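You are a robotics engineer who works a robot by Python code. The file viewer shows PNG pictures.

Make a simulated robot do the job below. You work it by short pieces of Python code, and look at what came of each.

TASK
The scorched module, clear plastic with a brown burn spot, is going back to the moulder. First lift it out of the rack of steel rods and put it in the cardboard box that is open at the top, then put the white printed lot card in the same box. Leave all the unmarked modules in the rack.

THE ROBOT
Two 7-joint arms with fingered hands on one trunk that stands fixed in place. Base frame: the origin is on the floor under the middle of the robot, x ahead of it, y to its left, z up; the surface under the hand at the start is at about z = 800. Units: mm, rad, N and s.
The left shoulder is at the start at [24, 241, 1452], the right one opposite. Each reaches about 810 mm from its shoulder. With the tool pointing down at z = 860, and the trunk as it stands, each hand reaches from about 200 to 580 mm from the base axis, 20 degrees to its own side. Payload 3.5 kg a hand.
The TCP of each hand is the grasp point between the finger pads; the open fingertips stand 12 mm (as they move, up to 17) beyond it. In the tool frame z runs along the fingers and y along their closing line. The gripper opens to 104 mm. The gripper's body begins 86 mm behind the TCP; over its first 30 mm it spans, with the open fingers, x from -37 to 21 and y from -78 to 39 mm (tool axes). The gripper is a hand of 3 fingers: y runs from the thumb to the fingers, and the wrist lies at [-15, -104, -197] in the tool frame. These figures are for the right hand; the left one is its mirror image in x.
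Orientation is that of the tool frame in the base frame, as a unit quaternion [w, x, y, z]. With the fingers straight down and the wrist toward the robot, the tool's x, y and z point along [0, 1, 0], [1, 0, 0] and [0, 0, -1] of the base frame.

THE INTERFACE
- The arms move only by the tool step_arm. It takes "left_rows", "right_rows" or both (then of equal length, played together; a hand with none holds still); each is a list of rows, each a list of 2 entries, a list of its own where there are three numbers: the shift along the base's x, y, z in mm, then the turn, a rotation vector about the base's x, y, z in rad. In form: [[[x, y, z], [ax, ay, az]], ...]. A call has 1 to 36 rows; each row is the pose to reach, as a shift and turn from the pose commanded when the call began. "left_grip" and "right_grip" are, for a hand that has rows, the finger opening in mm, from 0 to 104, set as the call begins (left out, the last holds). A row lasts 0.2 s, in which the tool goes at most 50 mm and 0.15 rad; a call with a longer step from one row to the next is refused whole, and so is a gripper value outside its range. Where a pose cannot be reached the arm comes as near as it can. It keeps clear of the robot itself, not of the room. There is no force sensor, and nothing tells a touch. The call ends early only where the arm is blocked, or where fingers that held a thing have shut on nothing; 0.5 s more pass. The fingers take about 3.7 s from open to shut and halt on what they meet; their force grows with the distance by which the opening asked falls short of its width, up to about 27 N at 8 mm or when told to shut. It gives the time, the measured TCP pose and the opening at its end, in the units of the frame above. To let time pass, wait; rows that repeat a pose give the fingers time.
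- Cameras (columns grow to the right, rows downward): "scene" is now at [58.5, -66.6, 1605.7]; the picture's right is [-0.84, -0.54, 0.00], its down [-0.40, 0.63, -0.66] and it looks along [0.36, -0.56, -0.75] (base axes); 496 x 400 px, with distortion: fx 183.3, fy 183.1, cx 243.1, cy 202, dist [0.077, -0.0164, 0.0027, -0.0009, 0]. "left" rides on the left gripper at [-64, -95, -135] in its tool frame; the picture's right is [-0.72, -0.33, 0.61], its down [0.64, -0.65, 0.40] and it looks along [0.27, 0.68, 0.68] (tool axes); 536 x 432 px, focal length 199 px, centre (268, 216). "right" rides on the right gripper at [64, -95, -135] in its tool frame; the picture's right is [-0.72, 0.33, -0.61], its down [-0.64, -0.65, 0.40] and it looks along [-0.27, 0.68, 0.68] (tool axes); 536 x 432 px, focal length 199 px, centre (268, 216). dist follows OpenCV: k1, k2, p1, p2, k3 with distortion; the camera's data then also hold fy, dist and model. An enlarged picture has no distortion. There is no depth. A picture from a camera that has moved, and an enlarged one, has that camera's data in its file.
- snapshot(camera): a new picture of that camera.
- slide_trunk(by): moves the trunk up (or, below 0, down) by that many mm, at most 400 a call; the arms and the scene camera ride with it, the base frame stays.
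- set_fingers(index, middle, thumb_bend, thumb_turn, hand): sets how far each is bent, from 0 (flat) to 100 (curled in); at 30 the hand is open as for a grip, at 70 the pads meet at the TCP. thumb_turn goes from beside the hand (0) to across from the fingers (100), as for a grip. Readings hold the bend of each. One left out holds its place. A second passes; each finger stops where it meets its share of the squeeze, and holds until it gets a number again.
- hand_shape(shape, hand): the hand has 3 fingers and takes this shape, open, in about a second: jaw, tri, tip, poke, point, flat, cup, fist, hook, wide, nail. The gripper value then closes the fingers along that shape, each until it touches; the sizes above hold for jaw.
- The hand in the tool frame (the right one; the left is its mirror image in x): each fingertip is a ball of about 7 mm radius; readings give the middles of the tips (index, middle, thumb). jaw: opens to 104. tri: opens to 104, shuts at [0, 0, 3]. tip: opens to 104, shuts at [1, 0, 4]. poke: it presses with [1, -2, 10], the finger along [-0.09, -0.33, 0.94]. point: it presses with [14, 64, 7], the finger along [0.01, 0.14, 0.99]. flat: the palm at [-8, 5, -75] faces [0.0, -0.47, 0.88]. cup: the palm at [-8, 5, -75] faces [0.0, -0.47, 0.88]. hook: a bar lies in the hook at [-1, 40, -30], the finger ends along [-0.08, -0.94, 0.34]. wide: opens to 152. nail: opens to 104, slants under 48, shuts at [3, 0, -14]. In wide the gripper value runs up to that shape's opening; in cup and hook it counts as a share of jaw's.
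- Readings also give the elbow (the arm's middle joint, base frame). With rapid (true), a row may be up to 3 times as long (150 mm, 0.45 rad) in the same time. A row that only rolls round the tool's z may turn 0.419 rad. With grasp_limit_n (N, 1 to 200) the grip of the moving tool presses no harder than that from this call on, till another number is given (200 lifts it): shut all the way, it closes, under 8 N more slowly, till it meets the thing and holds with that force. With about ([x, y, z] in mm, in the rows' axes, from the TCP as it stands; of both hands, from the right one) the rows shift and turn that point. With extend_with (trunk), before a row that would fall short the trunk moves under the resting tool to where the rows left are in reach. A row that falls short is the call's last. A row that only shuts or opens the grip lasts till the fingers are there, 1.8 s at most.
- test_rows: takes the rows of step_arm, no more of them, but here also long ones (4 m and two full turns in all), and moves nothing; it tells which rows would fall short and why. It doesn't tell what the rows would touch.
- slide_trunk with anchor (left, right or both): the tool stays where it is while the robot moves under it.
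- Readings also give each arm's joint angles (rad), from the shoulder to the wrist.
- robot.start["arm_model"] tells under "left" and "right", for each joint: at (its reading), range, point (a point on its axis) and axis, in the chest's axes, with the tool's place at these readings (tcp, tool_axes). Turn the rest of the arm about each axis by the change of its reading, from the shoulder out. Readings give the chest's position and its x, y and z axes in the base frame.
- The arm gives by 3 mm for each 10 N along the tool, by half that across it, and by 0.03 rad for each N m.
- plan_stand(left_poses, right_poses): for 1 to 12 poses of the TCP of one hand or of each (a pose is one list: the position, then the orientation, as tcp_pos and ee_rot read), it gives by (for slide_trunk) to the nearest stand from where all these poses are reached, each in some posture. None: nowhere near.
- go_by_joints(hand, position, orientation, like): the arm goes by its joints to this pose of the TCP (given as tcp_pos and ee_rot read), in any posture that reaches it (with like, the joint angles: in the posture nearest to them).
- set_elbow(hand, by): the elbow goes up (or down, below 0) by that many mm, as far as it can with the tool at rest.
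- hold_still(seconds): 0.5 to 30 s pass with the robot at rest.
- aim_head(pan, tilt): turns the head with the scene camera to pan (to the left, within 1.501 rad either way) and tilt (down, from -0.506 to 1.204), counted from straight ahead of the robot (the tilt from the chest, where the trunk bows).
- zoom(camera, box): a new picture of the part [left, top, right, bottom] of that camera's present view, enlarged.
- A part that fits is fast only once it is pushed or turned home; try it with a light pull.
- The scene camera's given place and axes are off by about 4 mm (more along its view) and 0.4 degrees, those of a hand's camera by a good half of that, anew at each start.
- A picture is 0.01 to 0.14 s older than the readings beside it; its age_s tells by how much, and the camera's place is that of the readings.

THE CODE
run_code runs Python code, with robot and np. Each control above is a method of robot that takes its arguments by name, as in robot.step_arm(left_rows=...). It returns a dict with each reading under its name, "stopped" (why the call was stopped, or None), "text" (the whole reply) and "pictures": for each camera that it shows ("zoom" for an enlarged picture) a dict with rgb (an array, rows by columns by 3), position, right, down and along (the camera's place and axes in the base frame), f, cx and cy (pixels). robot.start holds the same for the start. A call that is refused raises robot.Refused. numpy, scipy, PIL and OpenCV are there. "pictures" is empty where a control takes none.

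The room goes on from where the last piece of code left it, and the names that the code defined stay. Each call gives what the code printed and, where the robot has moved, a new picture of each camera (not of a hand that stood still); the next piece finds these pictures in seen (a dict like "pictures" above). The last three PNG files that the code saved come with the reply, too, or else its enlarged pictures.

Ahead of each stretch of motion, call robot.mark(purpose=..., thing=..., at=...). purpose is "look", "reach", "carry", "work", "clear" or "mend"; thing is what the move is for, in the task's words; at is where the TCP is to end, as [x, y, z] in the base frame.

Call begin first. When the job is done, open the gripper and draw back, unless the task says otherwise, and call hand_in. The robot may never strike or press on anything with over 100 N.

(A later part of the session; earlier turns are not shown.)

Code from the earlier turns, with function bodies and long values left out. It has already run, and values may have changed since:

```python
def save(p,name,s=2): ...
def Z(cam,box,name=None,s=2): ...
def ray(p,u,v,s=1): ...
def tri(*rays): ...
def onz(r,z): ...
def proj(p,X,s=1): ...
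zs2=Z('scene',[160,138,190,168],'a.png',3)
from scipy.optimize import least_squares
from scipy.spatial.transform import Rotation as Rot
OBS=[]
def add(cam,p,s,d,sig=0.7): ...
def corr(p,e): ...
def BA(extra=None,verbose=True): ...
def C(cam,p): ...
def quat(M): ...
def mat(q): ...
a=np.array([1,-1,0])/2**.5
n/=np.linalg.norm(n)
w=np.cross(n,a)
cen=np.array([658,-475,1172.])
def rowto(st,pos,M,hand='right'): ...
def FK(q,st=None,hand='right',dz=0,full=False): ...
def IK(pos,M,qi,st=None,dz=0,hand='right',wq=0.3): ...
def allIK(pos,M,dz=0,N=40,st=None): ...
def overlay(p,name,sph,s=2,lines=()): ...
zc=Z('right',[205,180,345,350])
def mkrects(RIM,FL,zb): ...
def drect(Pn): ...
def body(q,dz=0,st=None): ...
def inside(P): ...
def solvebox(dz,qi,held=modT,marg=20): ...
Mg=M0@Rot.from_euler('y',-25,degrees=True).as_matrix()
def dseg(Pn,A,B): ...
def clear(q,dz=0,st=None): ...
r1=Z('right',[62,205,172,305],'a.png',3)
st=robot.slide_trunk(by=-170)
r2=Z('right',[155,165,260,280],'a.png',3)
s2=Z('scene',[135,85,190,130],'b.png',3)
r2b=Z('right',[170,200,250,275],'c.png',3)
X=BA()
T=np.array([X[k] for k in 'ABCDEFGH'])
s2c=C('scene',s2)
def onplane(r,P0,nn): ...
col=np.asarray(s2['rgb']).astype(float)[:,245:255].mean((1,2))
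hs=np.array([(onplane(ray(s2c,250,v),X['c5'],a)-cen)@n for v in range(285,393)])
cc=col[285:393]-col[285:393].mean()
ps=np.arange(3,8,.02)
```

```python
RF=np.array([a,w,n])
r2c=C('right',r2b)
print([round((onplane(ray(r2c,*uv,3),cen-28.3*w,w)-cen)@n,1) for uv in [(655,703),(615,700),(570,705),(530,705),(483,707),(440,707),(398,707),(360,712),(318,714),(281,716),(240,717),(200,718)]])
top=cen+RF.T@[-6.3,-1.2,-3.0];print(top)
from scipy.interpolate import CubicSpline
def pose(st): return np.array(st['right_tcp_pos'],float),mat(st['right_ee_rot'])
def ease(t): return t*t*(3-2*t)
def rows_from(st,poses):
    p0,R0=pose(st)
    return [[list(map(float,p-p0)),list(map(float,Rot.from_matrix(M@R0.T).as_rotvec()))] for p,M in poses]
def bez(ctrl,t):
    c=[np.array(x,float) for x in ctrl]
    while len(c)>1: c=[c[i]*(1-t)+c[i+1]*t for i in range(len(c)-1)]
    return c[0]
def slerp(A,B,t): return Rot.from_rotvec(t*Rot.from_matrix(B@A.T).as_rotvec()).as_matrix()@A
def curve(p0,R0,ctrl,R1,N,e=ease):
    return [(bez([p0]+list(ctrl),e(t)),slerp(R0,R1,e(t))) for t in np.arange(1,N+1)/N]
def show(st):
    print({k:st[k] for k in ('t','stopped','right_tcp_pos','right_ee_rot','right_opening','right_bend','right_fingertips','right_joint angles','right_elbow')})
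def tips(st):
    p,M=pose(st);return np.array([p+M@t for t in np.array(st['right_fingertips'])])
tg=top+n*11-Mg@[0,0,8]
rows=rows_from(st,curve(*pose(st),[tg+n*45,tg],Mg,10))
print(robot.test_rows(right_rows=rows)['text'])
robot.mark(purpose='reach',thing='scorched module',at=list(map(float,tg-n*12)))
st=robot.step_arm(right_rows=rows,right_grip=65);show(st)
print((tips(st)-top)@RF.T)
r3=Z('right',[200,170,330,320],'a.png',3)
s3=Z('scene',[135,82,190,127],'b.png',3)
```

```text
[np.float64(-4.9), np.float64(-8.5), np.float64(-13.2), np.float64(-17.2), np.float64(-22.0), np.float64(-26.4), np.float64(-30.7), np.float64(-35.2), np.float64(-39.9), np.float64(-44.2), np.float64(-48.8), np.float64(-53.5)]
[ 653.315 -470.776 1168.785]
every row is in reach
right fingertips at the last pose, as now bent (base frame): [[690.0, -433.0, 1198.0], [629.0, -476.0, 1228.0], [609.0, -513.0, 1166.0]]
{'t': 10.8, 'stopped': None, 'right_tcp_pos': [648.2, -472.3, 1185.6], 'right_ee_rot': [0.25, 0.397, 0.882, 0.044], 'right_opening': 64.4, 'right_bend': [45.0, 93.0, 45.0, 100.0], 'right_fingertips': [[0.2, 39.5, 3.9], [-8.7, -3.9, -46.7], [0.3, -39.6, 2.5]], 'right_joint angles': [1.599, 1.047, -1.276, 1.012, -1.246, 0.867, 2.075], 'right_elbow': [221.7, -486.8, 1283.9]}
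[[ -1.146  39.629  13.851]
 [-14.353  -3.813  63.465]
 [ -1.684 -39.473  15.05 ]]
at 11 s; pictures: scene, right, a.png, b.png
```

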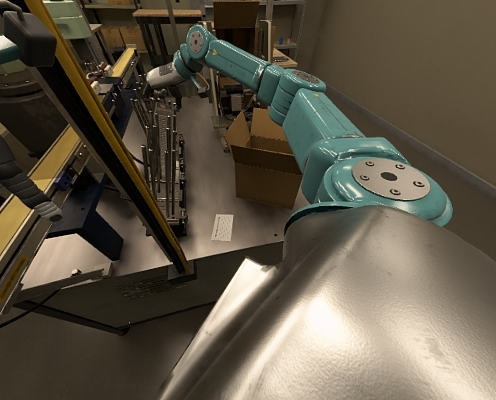

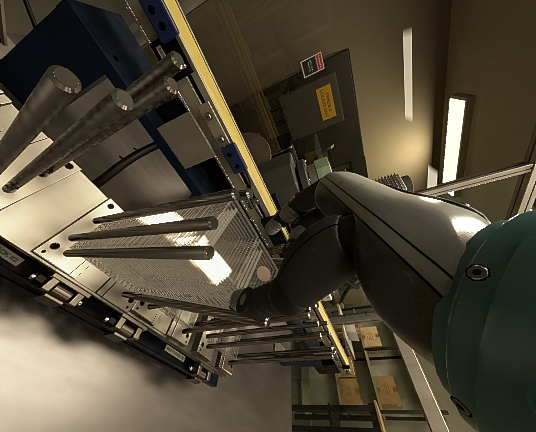

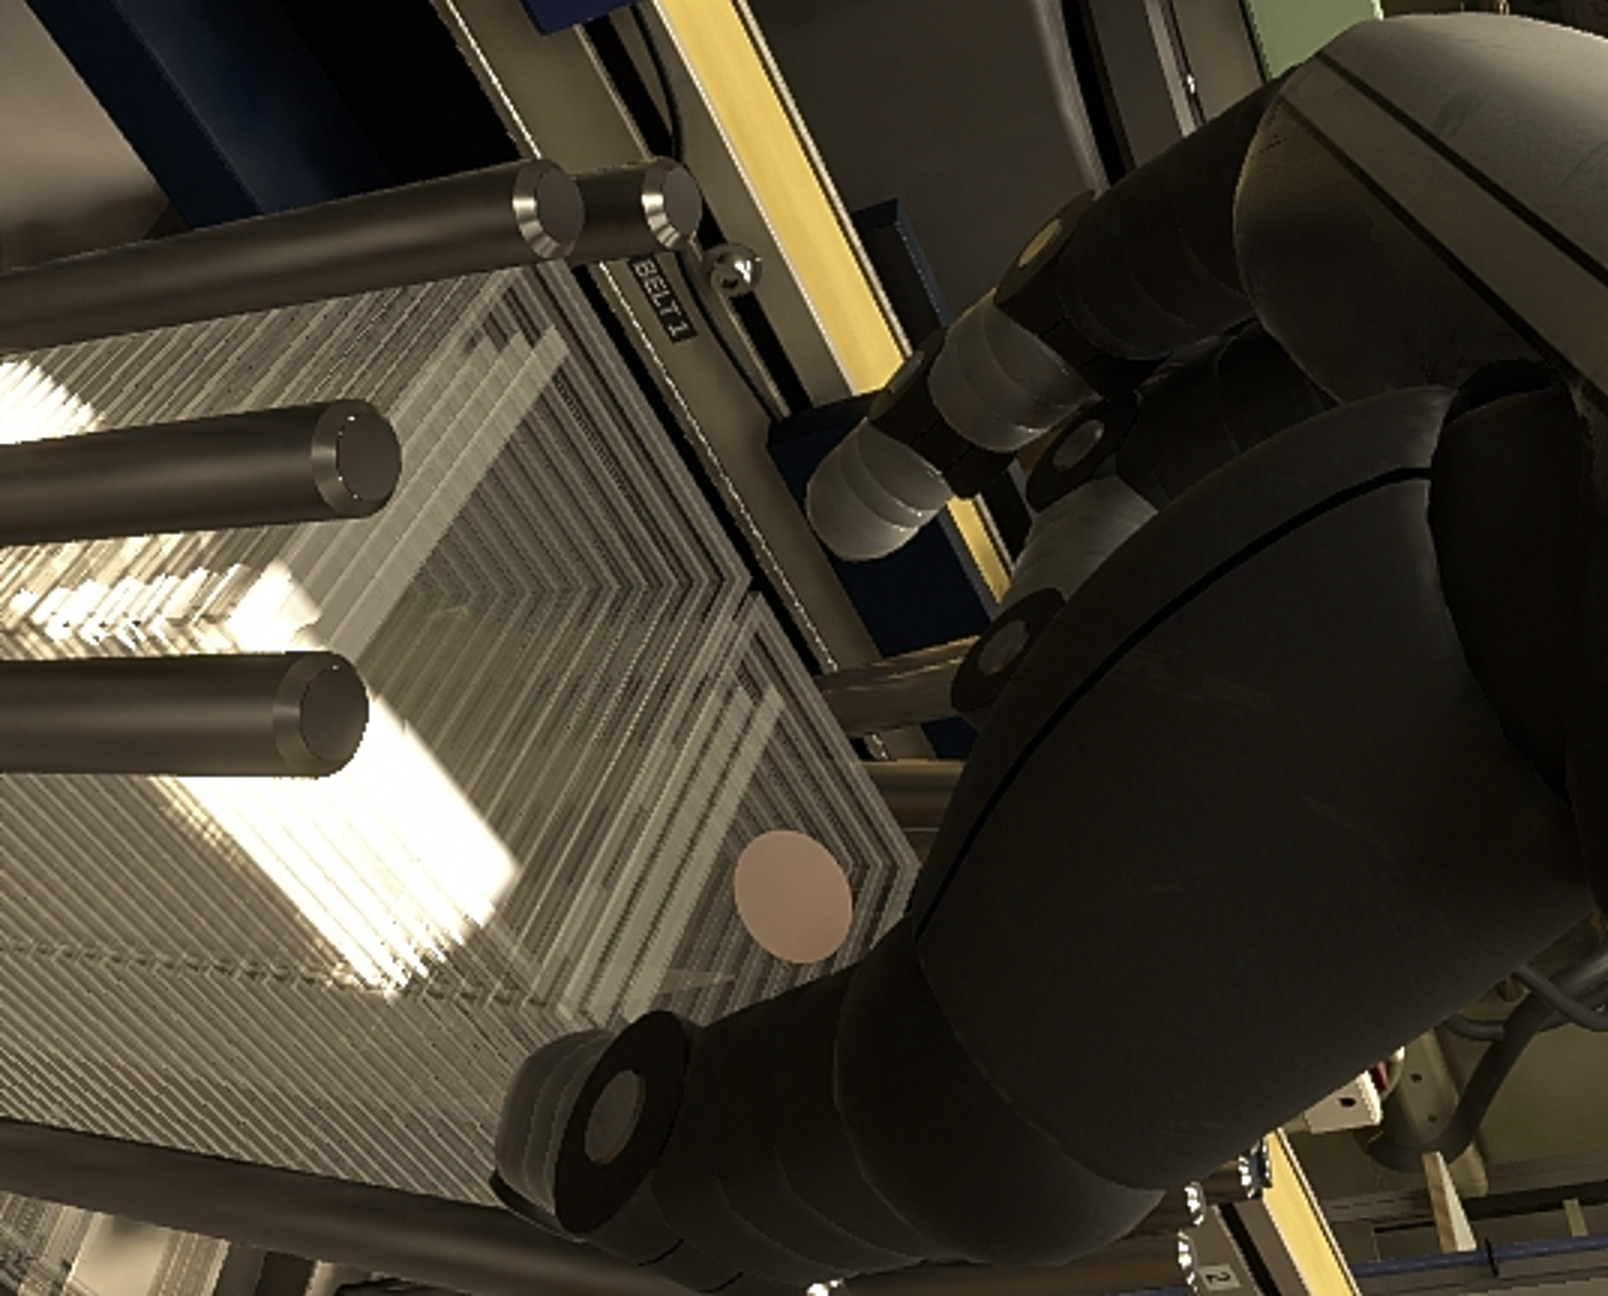

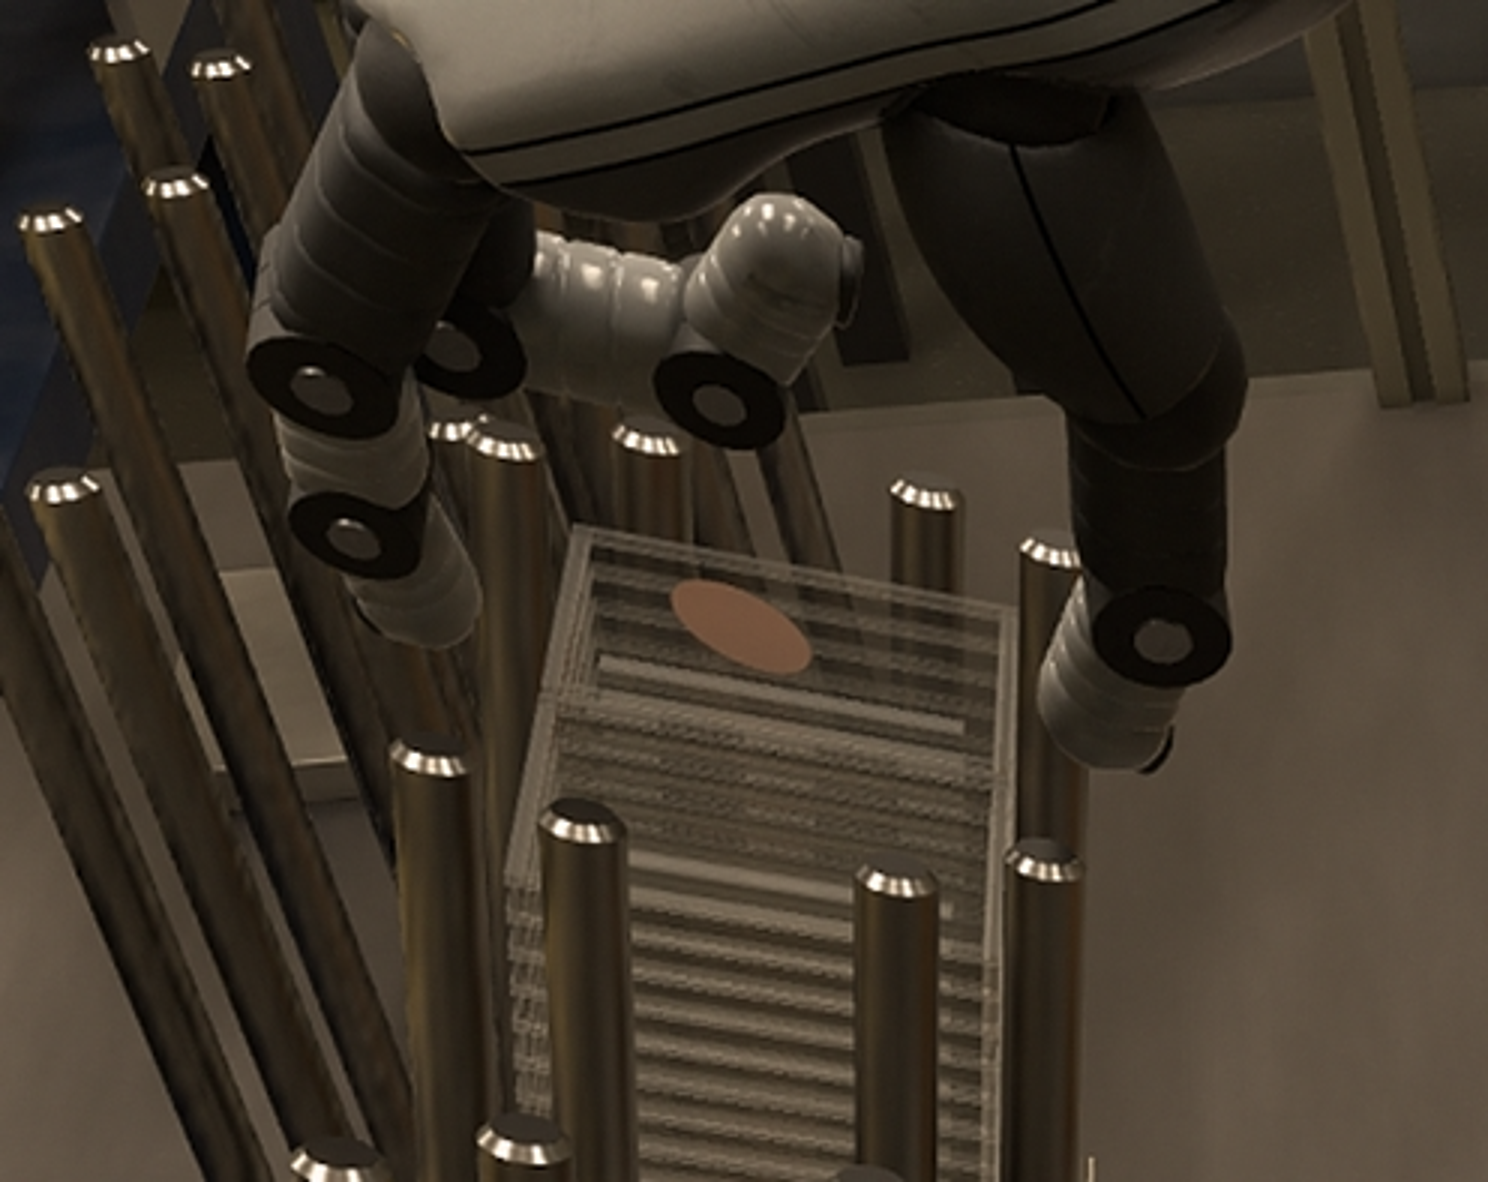

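```python
add('right',r3,3,dict(H=(682,201),G=(561,207),F=(368,458),E=(333,714),spot=(793,896),n1=(752,577),n2=(762,593)))
add('scene',s3,3,dict(B=(648,427),C=(927,481),E=(1044,851),F=(896,868),G=(582,812),H=(430,744),spot=(741,626),c1=(572,523),c2=(1018,606)))
X=BA()
for k in 'A D E H spot c1 c2 c5 n1 n2'.split(): print(k,(RF@(X[k]-top)).round(1))
def modlines(top):
    c=[top+RF.T@[sa*53,sw*27,0] for sa,sw in((1,1),(1,-1),(-1,-1),(-1,1))]
    return [(c[i],c[(i+1)%4]) for i in range(4)]+[(top+27*w,top+27*w-4.45*n),(top-27*w,top-27*w-4.45*n)]
tp=tips(st)
overlay(C('right',r3),'a.png',[(tp[0],7),(tp[2],7.5)],3,modlines(top))
overlay(C('scene',s3),'b.png',[(tp[0],7),(tp[2],7.5),(tp[1],7)],3,modlines(top))
```

```text
rms 0.7236721273037934 max 3.146536359953984
scene [-1.861 -6.199  0.925 -0.006  0.006  0.001]
left [-1.308  1.941 -3.906 -0.005  0.005 -0.001]
right [-0.963 -4.001  0.455 -0.003 -0.003 -0.001]
A [46.7 34.2 11.6]
D [ 46.6 -32.6  11.9]
E [-49.7 -32.3  12.7]
H [-49.4  34.3  12.5]
spot [28.   5.3  0.8]
c1 [50.9 26.8  0.5]
c2 [ 50.2 -27.5   0.7]
c5 [-54.7  26.8   1.2]
n1 [-3.1 27.   0.9]
n2 [-0.5 26.9  1.1]
at 11 s; pictures: a.png, b.png
```

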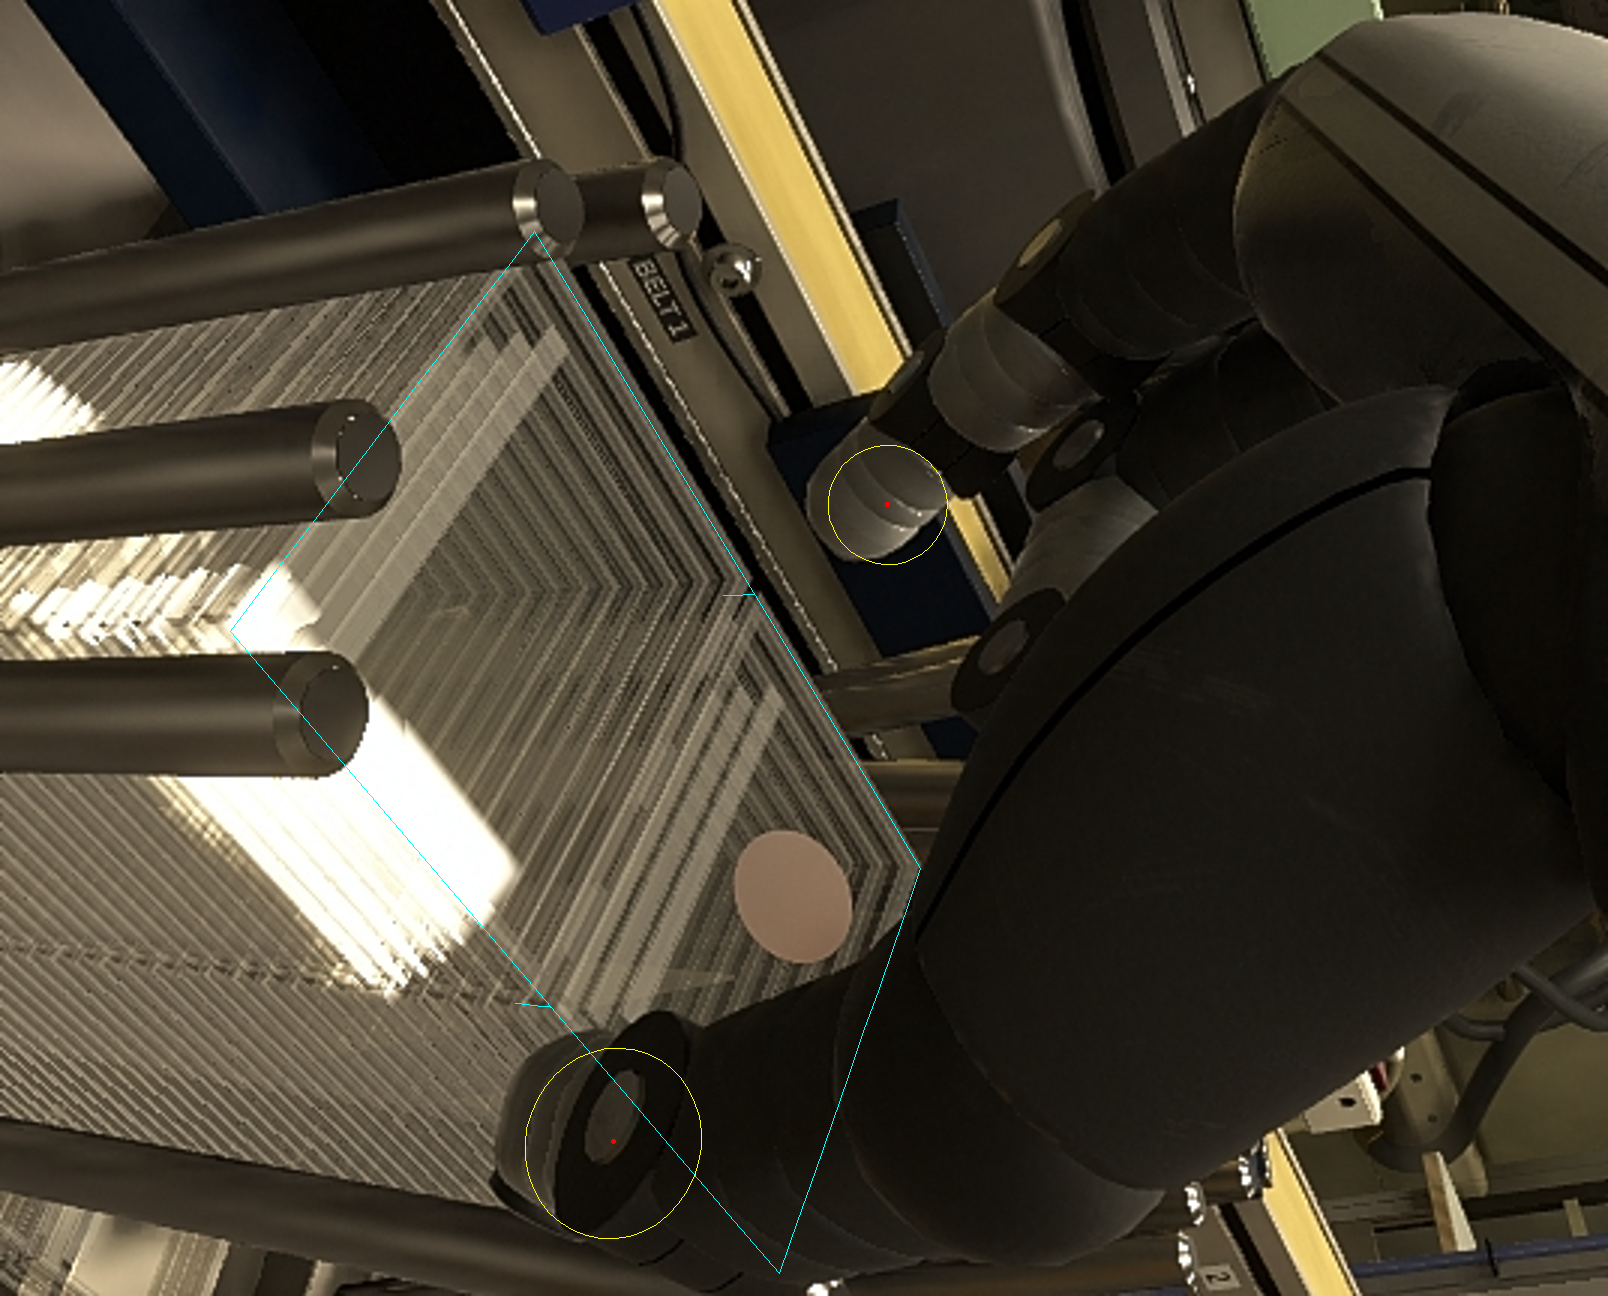

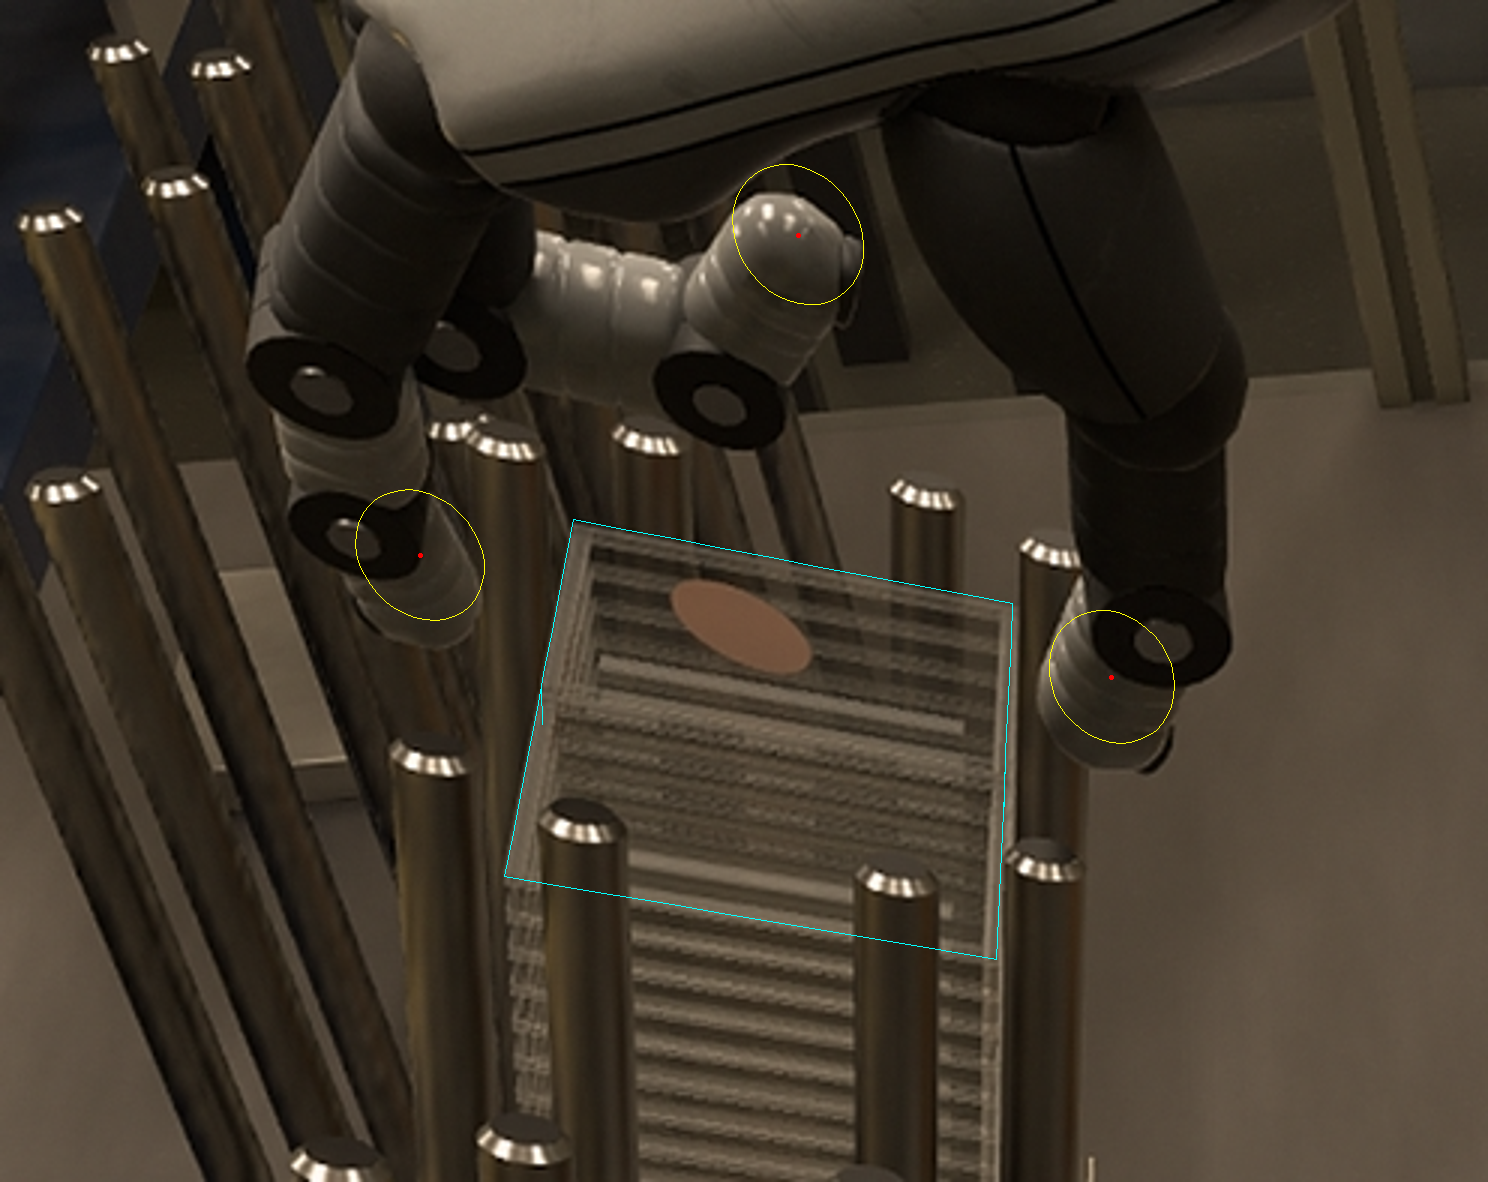

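```python
MOD={k:RF@(X[k]-top) for k in 'A B C D E F G H spot c1 c2 c5 n1 n2'.split()}
# level and centre the model on the module
Tm=np.array([MOD[k] for k in 'ABCDEFGH']);nn=np.linalg.svd(Tm-Tm.mean(0))[2][2];nn*=np.sign(nn[2])
aa=(MOD['A']+MOD['D']-MOD['E']-MOD['H']);aa-=nn*(aa@nn);aa/=np.linalg.norm(aa);Rm=np.array([aa,np.cross(nn,aa),nn]);o=(MOD['c2']+MOD['c5'])/2
MOD={k:Rm@(v-o) for k,v in MOD.items()};print({k:v.round(1).tolist() for k,v in MOD.items()})
def pnp(cam,p,d,s=3):
    pc=corr(p,np.zeros(6))
    def f(e):
        q=corr(pc,e);return np.concatenate([(proj(q,top+RF.T@MOD[k],s)-uv)/2 for k,uv in d.items()]+[e[:3]/4,e[3:]/.006])
    so=least_squares(f,np.zeros(6),x_scale=[1,1,1,.002,.002,.002]);print(cam,so.x.round(3),np.abs(so.fun[:-6]).max().round(1));return corr(pc,so.x)
pr=pnp('right',r3,dict(H=(682,201),G=(561,207),F=(368,458),E=(333,714),spot=(793,896),n1=(752,577),n2=(762,593)))
psn=pnp('scene',s3,dict(B=(648,427),C=(927,481),E=(1044,851),F=(896,868),G=(582,812),H=(430,744),spot=(741,626),c1=(572,523),c2=(1018,606)))
def fitball(obs,x0,r):
    def f(x): return [np.linalg.norm(np.cross(x-o,d))-r for o,d in obs]
    so=least_squares(f,x0);print('res',np.abs(so.fun).max().round(2));return so.x
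bi=fitball([ray(pr,*uv,3) for uv in [(807,503),(815,532),(835,553),(863,561),(890,554),(815,470)]]+[ray(psn,*uv,3) for uv in [(481,600),(476,625),(462,643),(440,650),(472,565)]],tp[0],6.8)
bt=fitball([ray(pr,*uv,3) for uv in [(496,1140),(505,1095),(530,1055),(565,1036)]]+[ray(psn,*uv,3) for uv in [(1039,700),(1046,730),(1065,755),(1095,768),(1120,769),(1042,675)]],tp[2],7.4)
print(RF@(bi-top),RF@(bt-top))
p,M=pose(st);print(M.T@(bi-p),M.T@(bt-p))
overlay(pr,'a.png',[(bi,6.8),(bt,7.4)],3,modlines(top))
overlay(psn,'b.png',[(bi,6.8),(bt,7.4)],3,modlines(top))
```

```text
{'A': [48.8, 34.6, 11.2], 'B': [59.8, 18.3, 11.3], 'C': [59.8, -15.7, 11.3], 'D': [48.8, -32.2, 11.2], 'E': [-47.5, -32.1, 11.3], 'F': [-58.3, -15.7, 11.2], 'G': [-58.3, 18.1, 11.2], 'H': [-47.3, 34.6, 11.3], 'spot': [30.3, 5.7, 0.1], 'c1': [53.1, 27.2, 0.1], 'c2': [52.5, -27.0, 0.1], 'c5': [-52.5, 27.0, -0.1], 'n1': [-0.9, 27.3, 0.1], 'n2': [1.6, 27.3, 0.2]}
right [-2.277 -2.992  2.164 -0.004  0.004 -0.007] 0.8
scene [-1.221 -2.362  5.032 -0.001  0.002  0.005] 1.3
res 0.24
res 0.2
[ 0.185 40.108  9.661] [  0.083 -38.012  10.313]
[ 0.76  39.975  8.261] [  0.695 -38.145   7.541]
at 11 s; pictures: a.png, b.png
```

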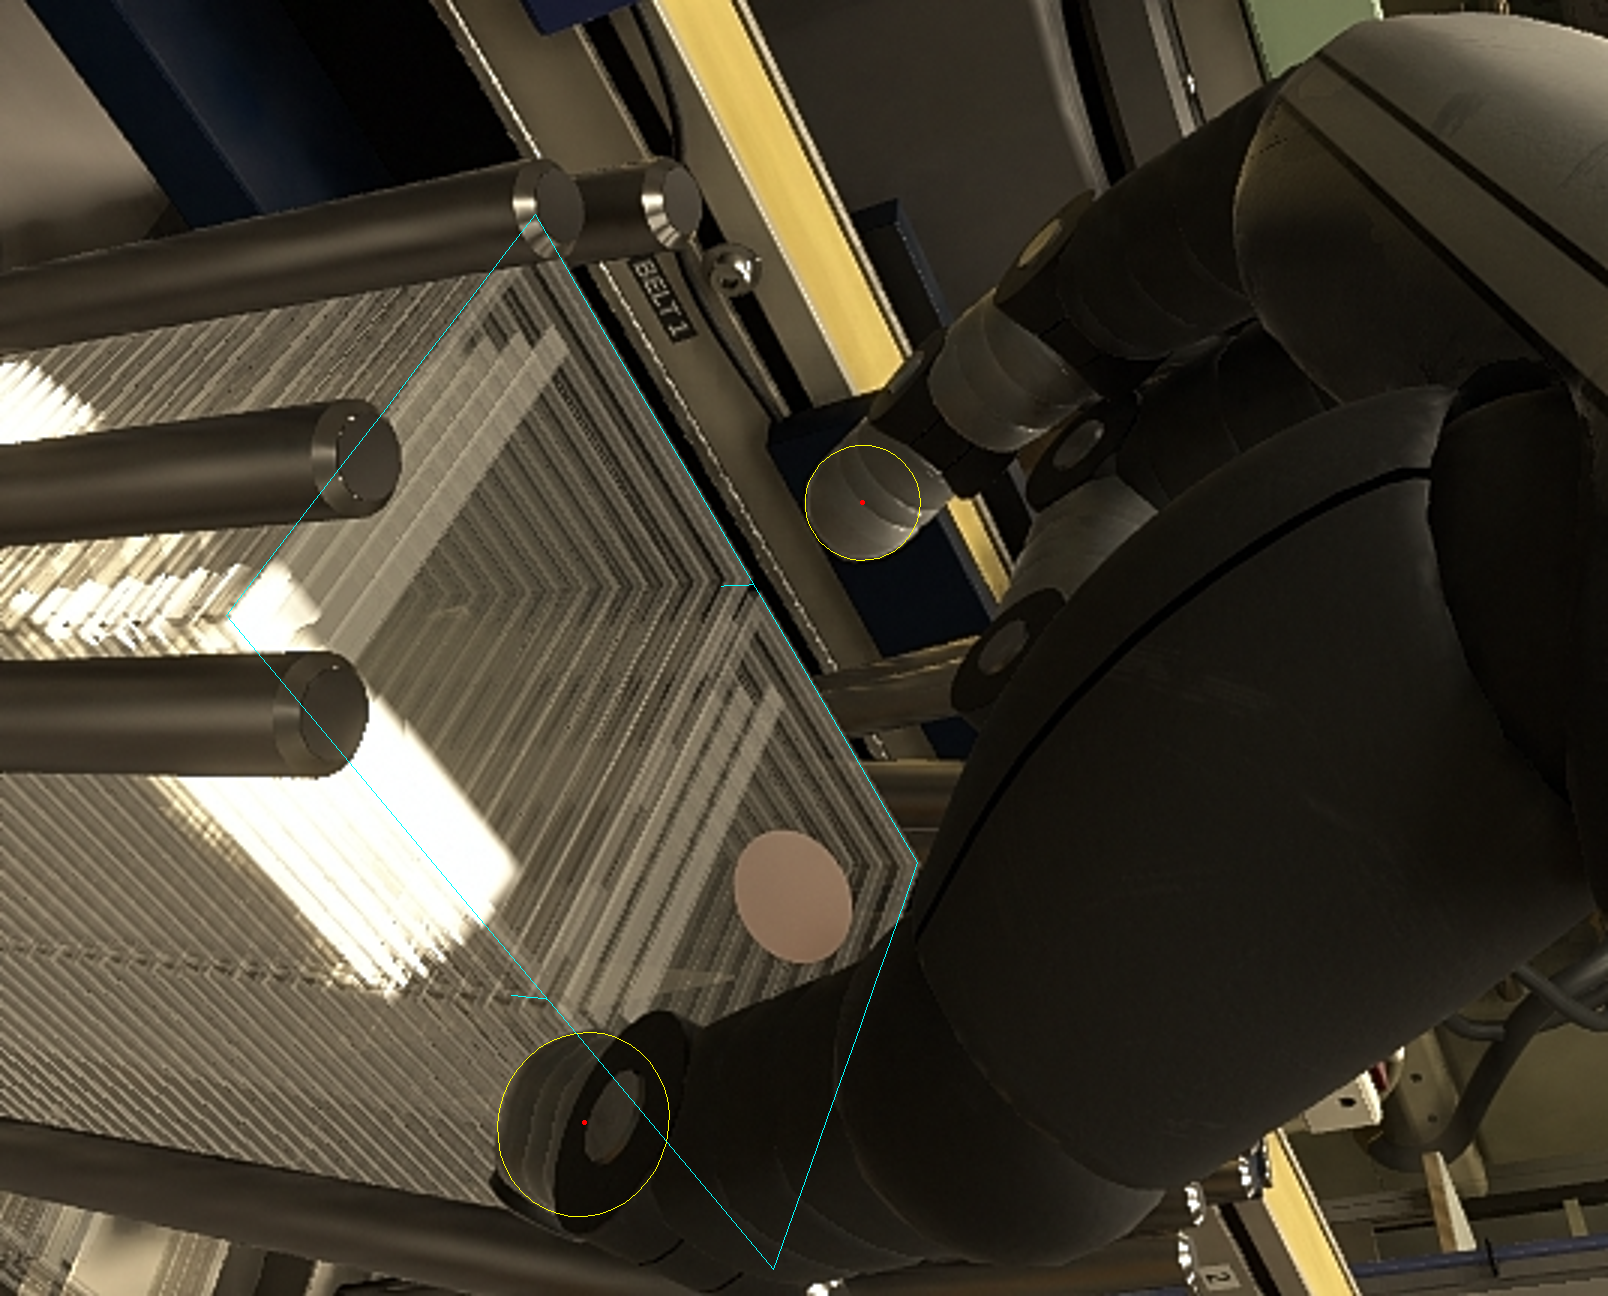

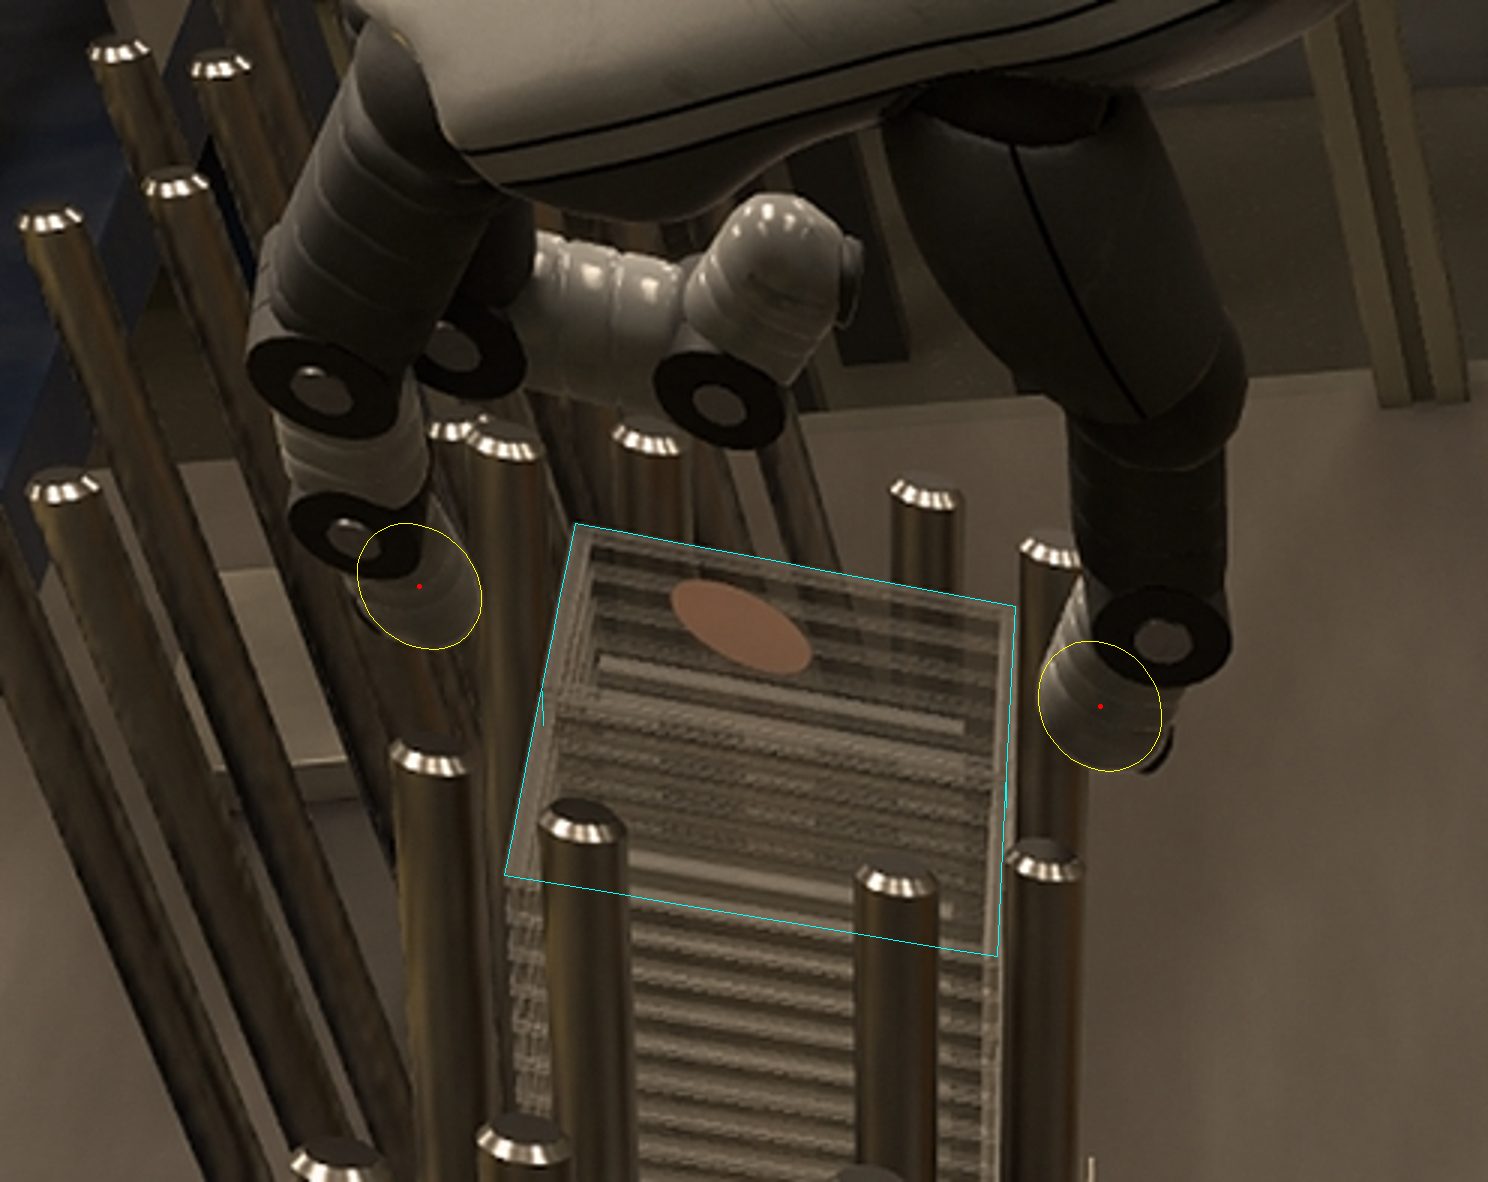

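```python
for e in (np.zeros(6),np.array([-0.26,-1.02,0.81,0.003,-0.003,-0.001])):
    print(proj(corr(r3,e),tp[0],3),proj(corr(r3,e),tp[2],3),'seen (862,502),(584,1122)')
    t0=tips(robot.start);print(proj(corr(zc,e),t0[0],3),proj(corr(zc,e),t0[1],3),proj(corr(zc,e),t0[2],3),'seen (795,237),(880,315),(448,1150)')
d=-11.5*n-0.7*w
robot.mark(purpose='reach',thing='scorched module',at=list(map(float,pose(st)[0]+d)))
st=robot.step_arm(right_rows=[[list(map(float,d*t)),[0,0,0]] for t in (.35,.75,1)]);show(st)
r4=Z('right',[200,170,330,320],'a.png',3)
s4=Z('scene',[135,82,190,127],'b.png',3)
```

```text
[875.071 475.744] [ 599.043 1098.85 ] seen (862,502),(584,1122)
[790.241 235.97 ] [874.551 310.7  ] [ 440.834 1121.66 ] seen (795,237),(880,315),(448,1150)
[882.543 489.969] [ 605.049 1120.198] seen (862,502),(584,1122)
[796.827 247.699] [881.359 322.601] [ 445.249 1143.619] seen (795,237),(880,315),(448,1150)
{'t': 11.7, 'stopped': None, 'right_tcp_pos': [651.0, -470.4, 1173.2], 'right_ee_rot': [0.251, 0.396, 0.882, 0.042], 'right_opening': 64.4, 'right_bend': [45.0, 93.0, 45.0, 100.0], 'right_fingertips': [[0.2, 39.5, 3.9], [-8.7, -3.9, -46.7], [0.3, -39.6, 2.5]], 'right_joint angles': [1.573, 1.047, -1.276, 1.023, -1.241, 0.841, 2.07], 'right_elbow': [219.9, -487.2, 1279.4]}
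at 12 s; pictures: scene, right, a.png, b.png
```

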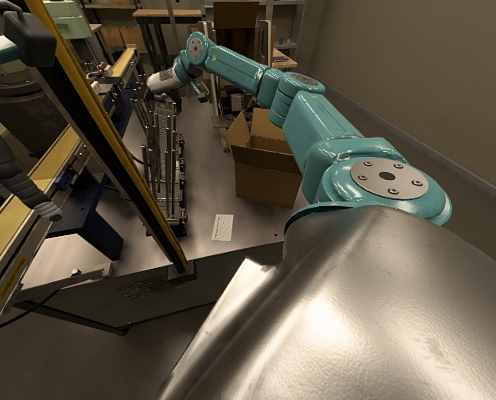

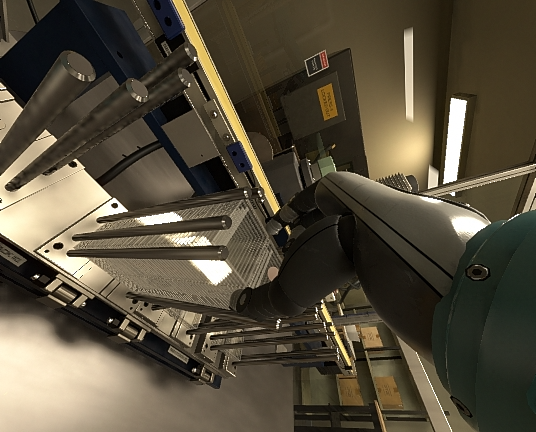

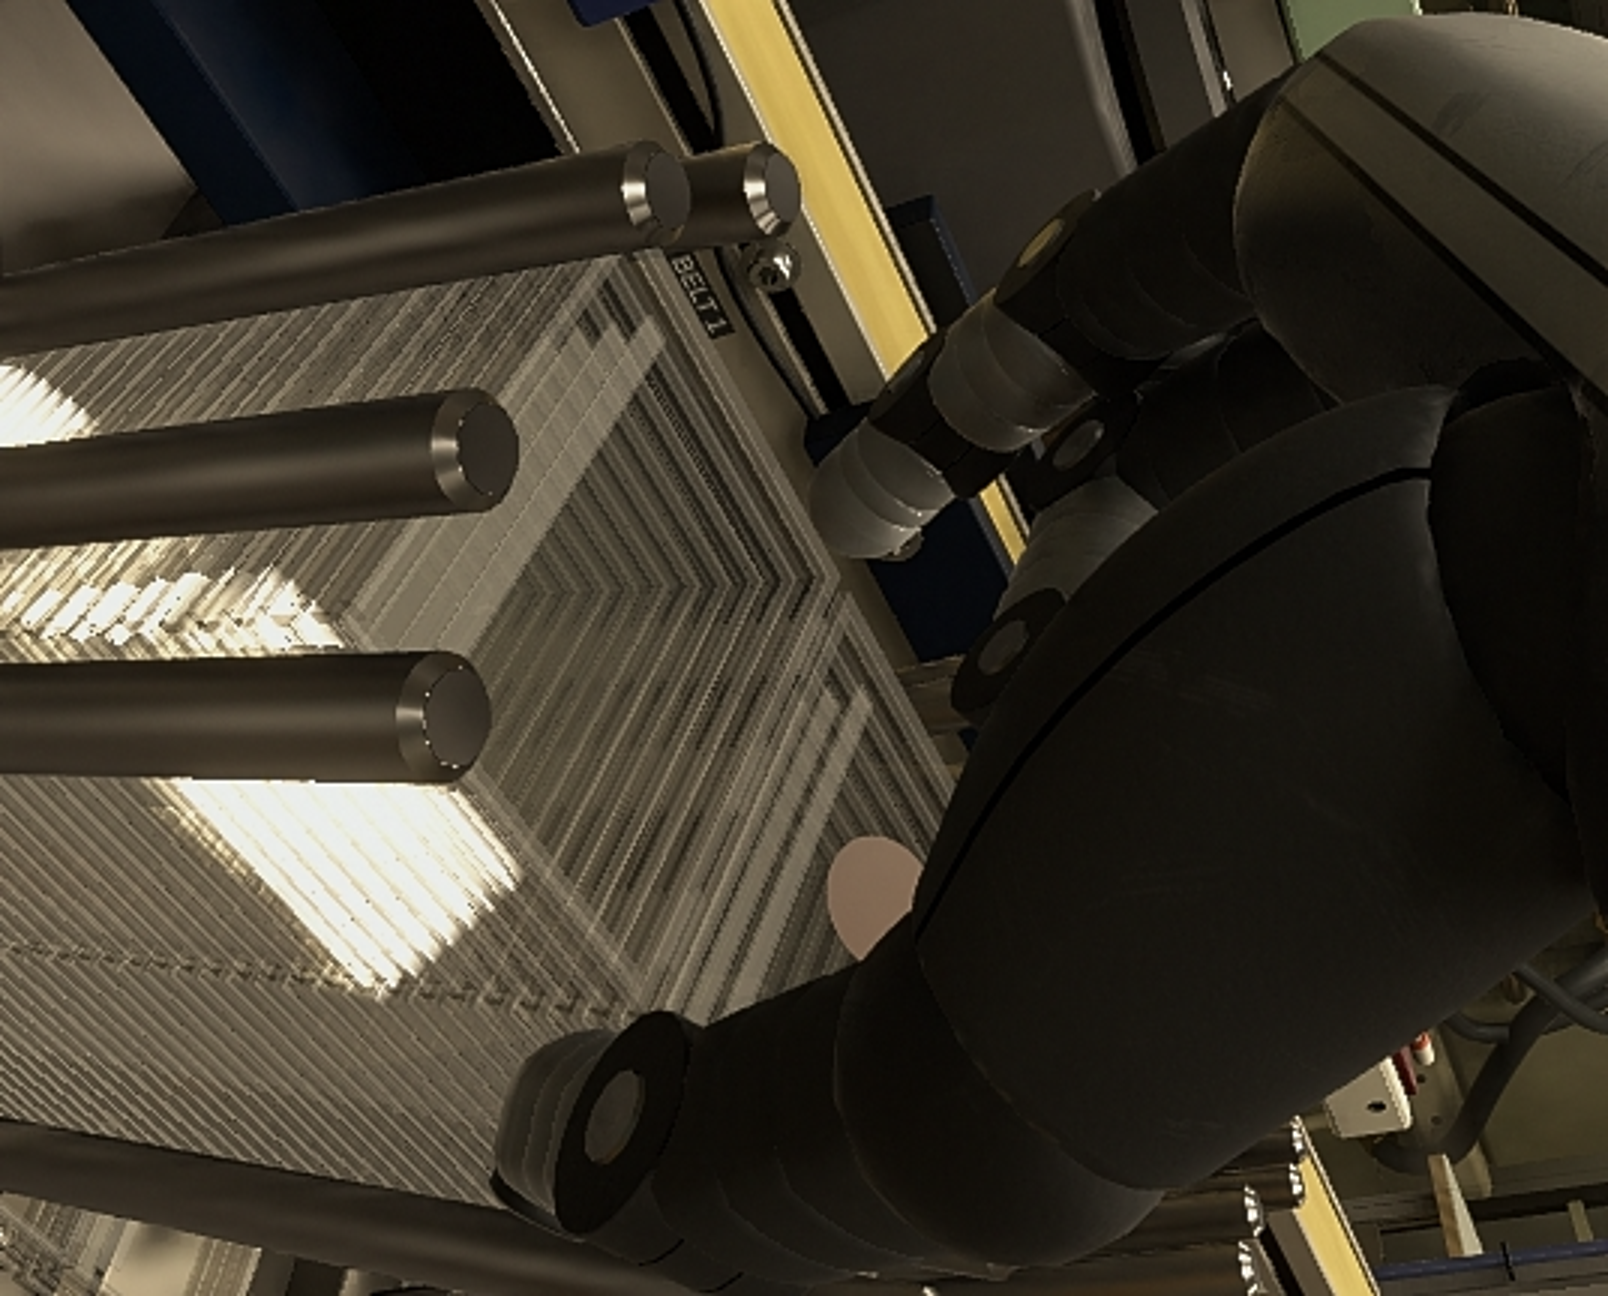

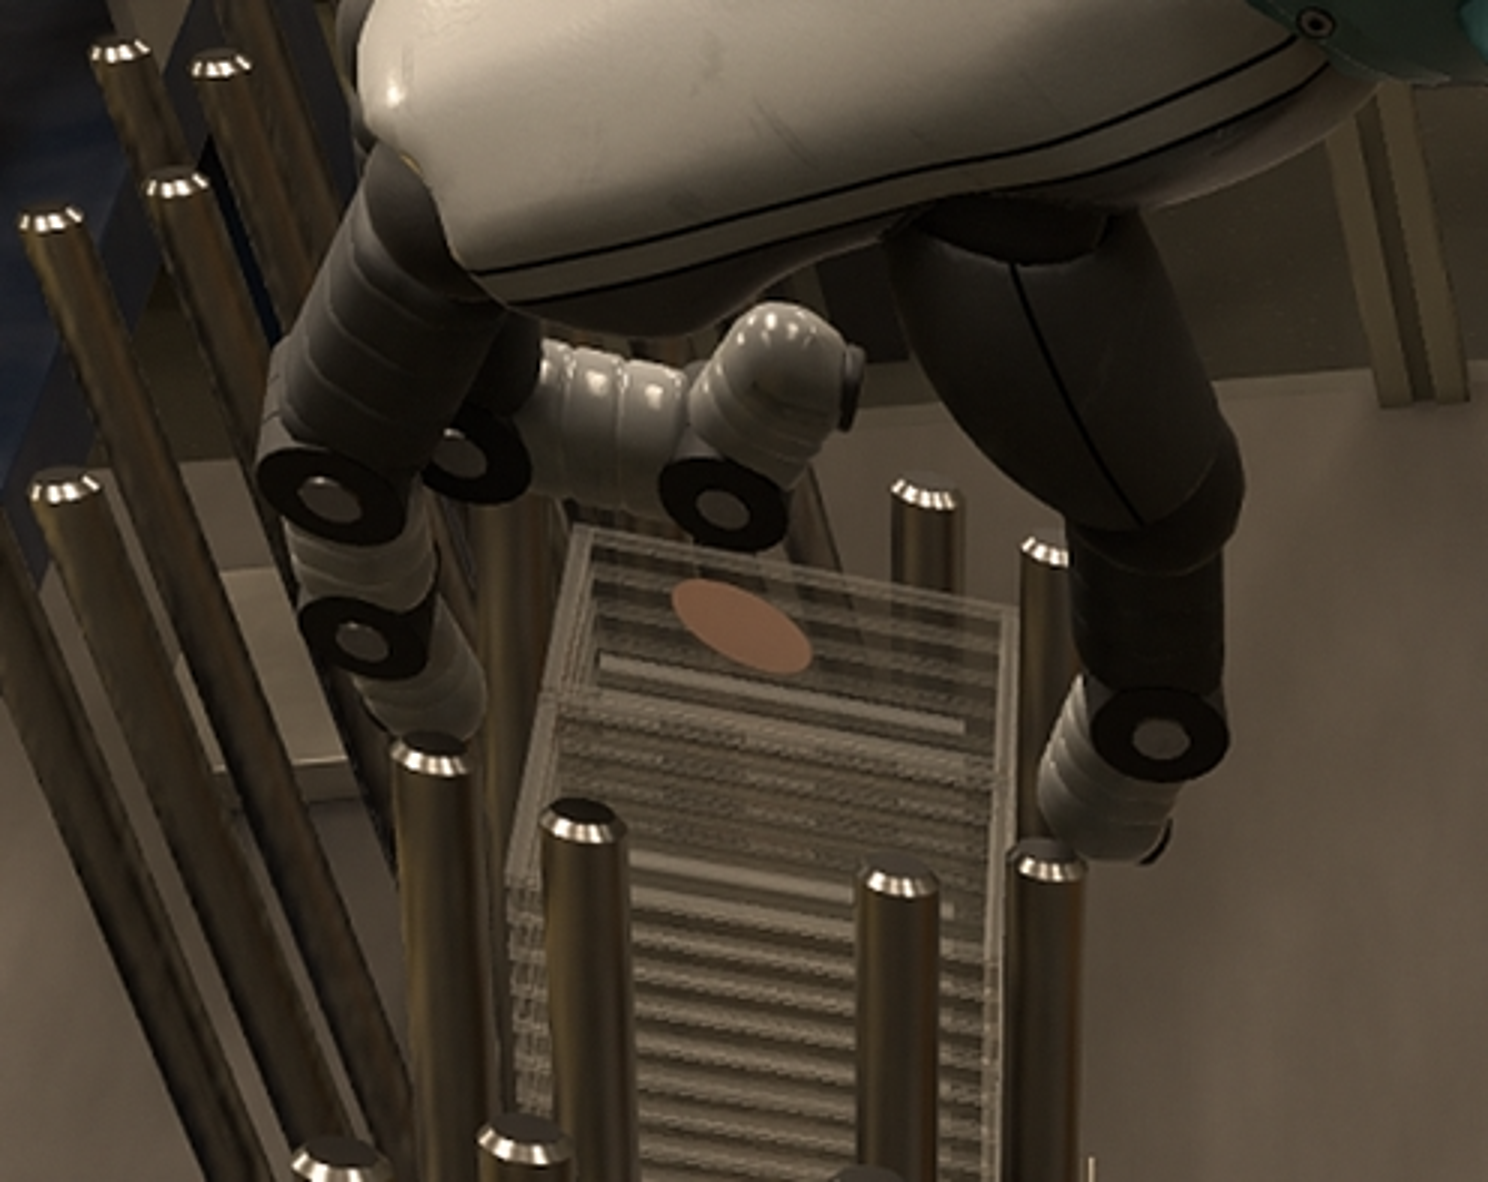

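```python
pr4=pnp('right',r4,dict(H=(783,186),G=(668,192),F=(488,449),E=(457,718),n1=(839,577),n2=(848,594)))
bi=fitball([ray(pr4,*uv,3) for uv in [(807,503),(815,532),(835,553),(863,561),(890,554),(815,470)]]+[ray(psn,u+7,v+97,3) for u,v in [(481,600),(476,625),(462,643),(440,650),(472,565)]],tp[0]-11*n,6.8)
bt=fitball([ray(pr4,*uv,3) for uv in [(496,1140),(505,1095),(530,1055),(565,1036)]]+[ray(psn,u-1,v+93,3) for u,v in [(1039,700),(1046,730),(1065,755),(1095,768),(1120,769),(1042,675)]],tp[2]-11*n,7.4)
print(RF@(bi-top),RF@(bt-top))
```

```text
right [-2.699 -1.635  1.882 -0.001  0.007 -0.005] 0.8
res 0.27
res 0.14
[-0.74  39.824 -1.556] [ -0.873 -38.094  -1.106]
at 12 s; pictures: none, as the robot has not moved
```

```python
st=robot.step_arm(right_rows=[[[0,0,0],[0,0,0]]],right_grip=0,grasp_limit_n=5);show(st)
r5=Z('right',[200,170,330,320],'a.png',2)
s5=Z('scene',[135,82,190,127],'b.png',3)
```

```text
{'t': 13.0, 'stopped': None, 'right_tcp_pos': [650.8, -470.6, 1173.2], 'right_ee_rot': [0.251, 0.397, 0.882, 0.043], 'right_opening': 50.3, 'right_bend': [51.0, 96.0, 50.0, 100.0], 'right_fingertips': [[0.0, 30.8, 4.5], [-9.1, -4.3, -50.9], [-0.1, -33.3, 2.8]], 'right_joint angles': [1.573, 1.047, -1.276, 1.023, -1.241, 0.841, 2.07], 'right_elbow': [219.9, -487.2, 1279.4]}
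at 13 s; pictures: scene, right, a.png, b.png
```

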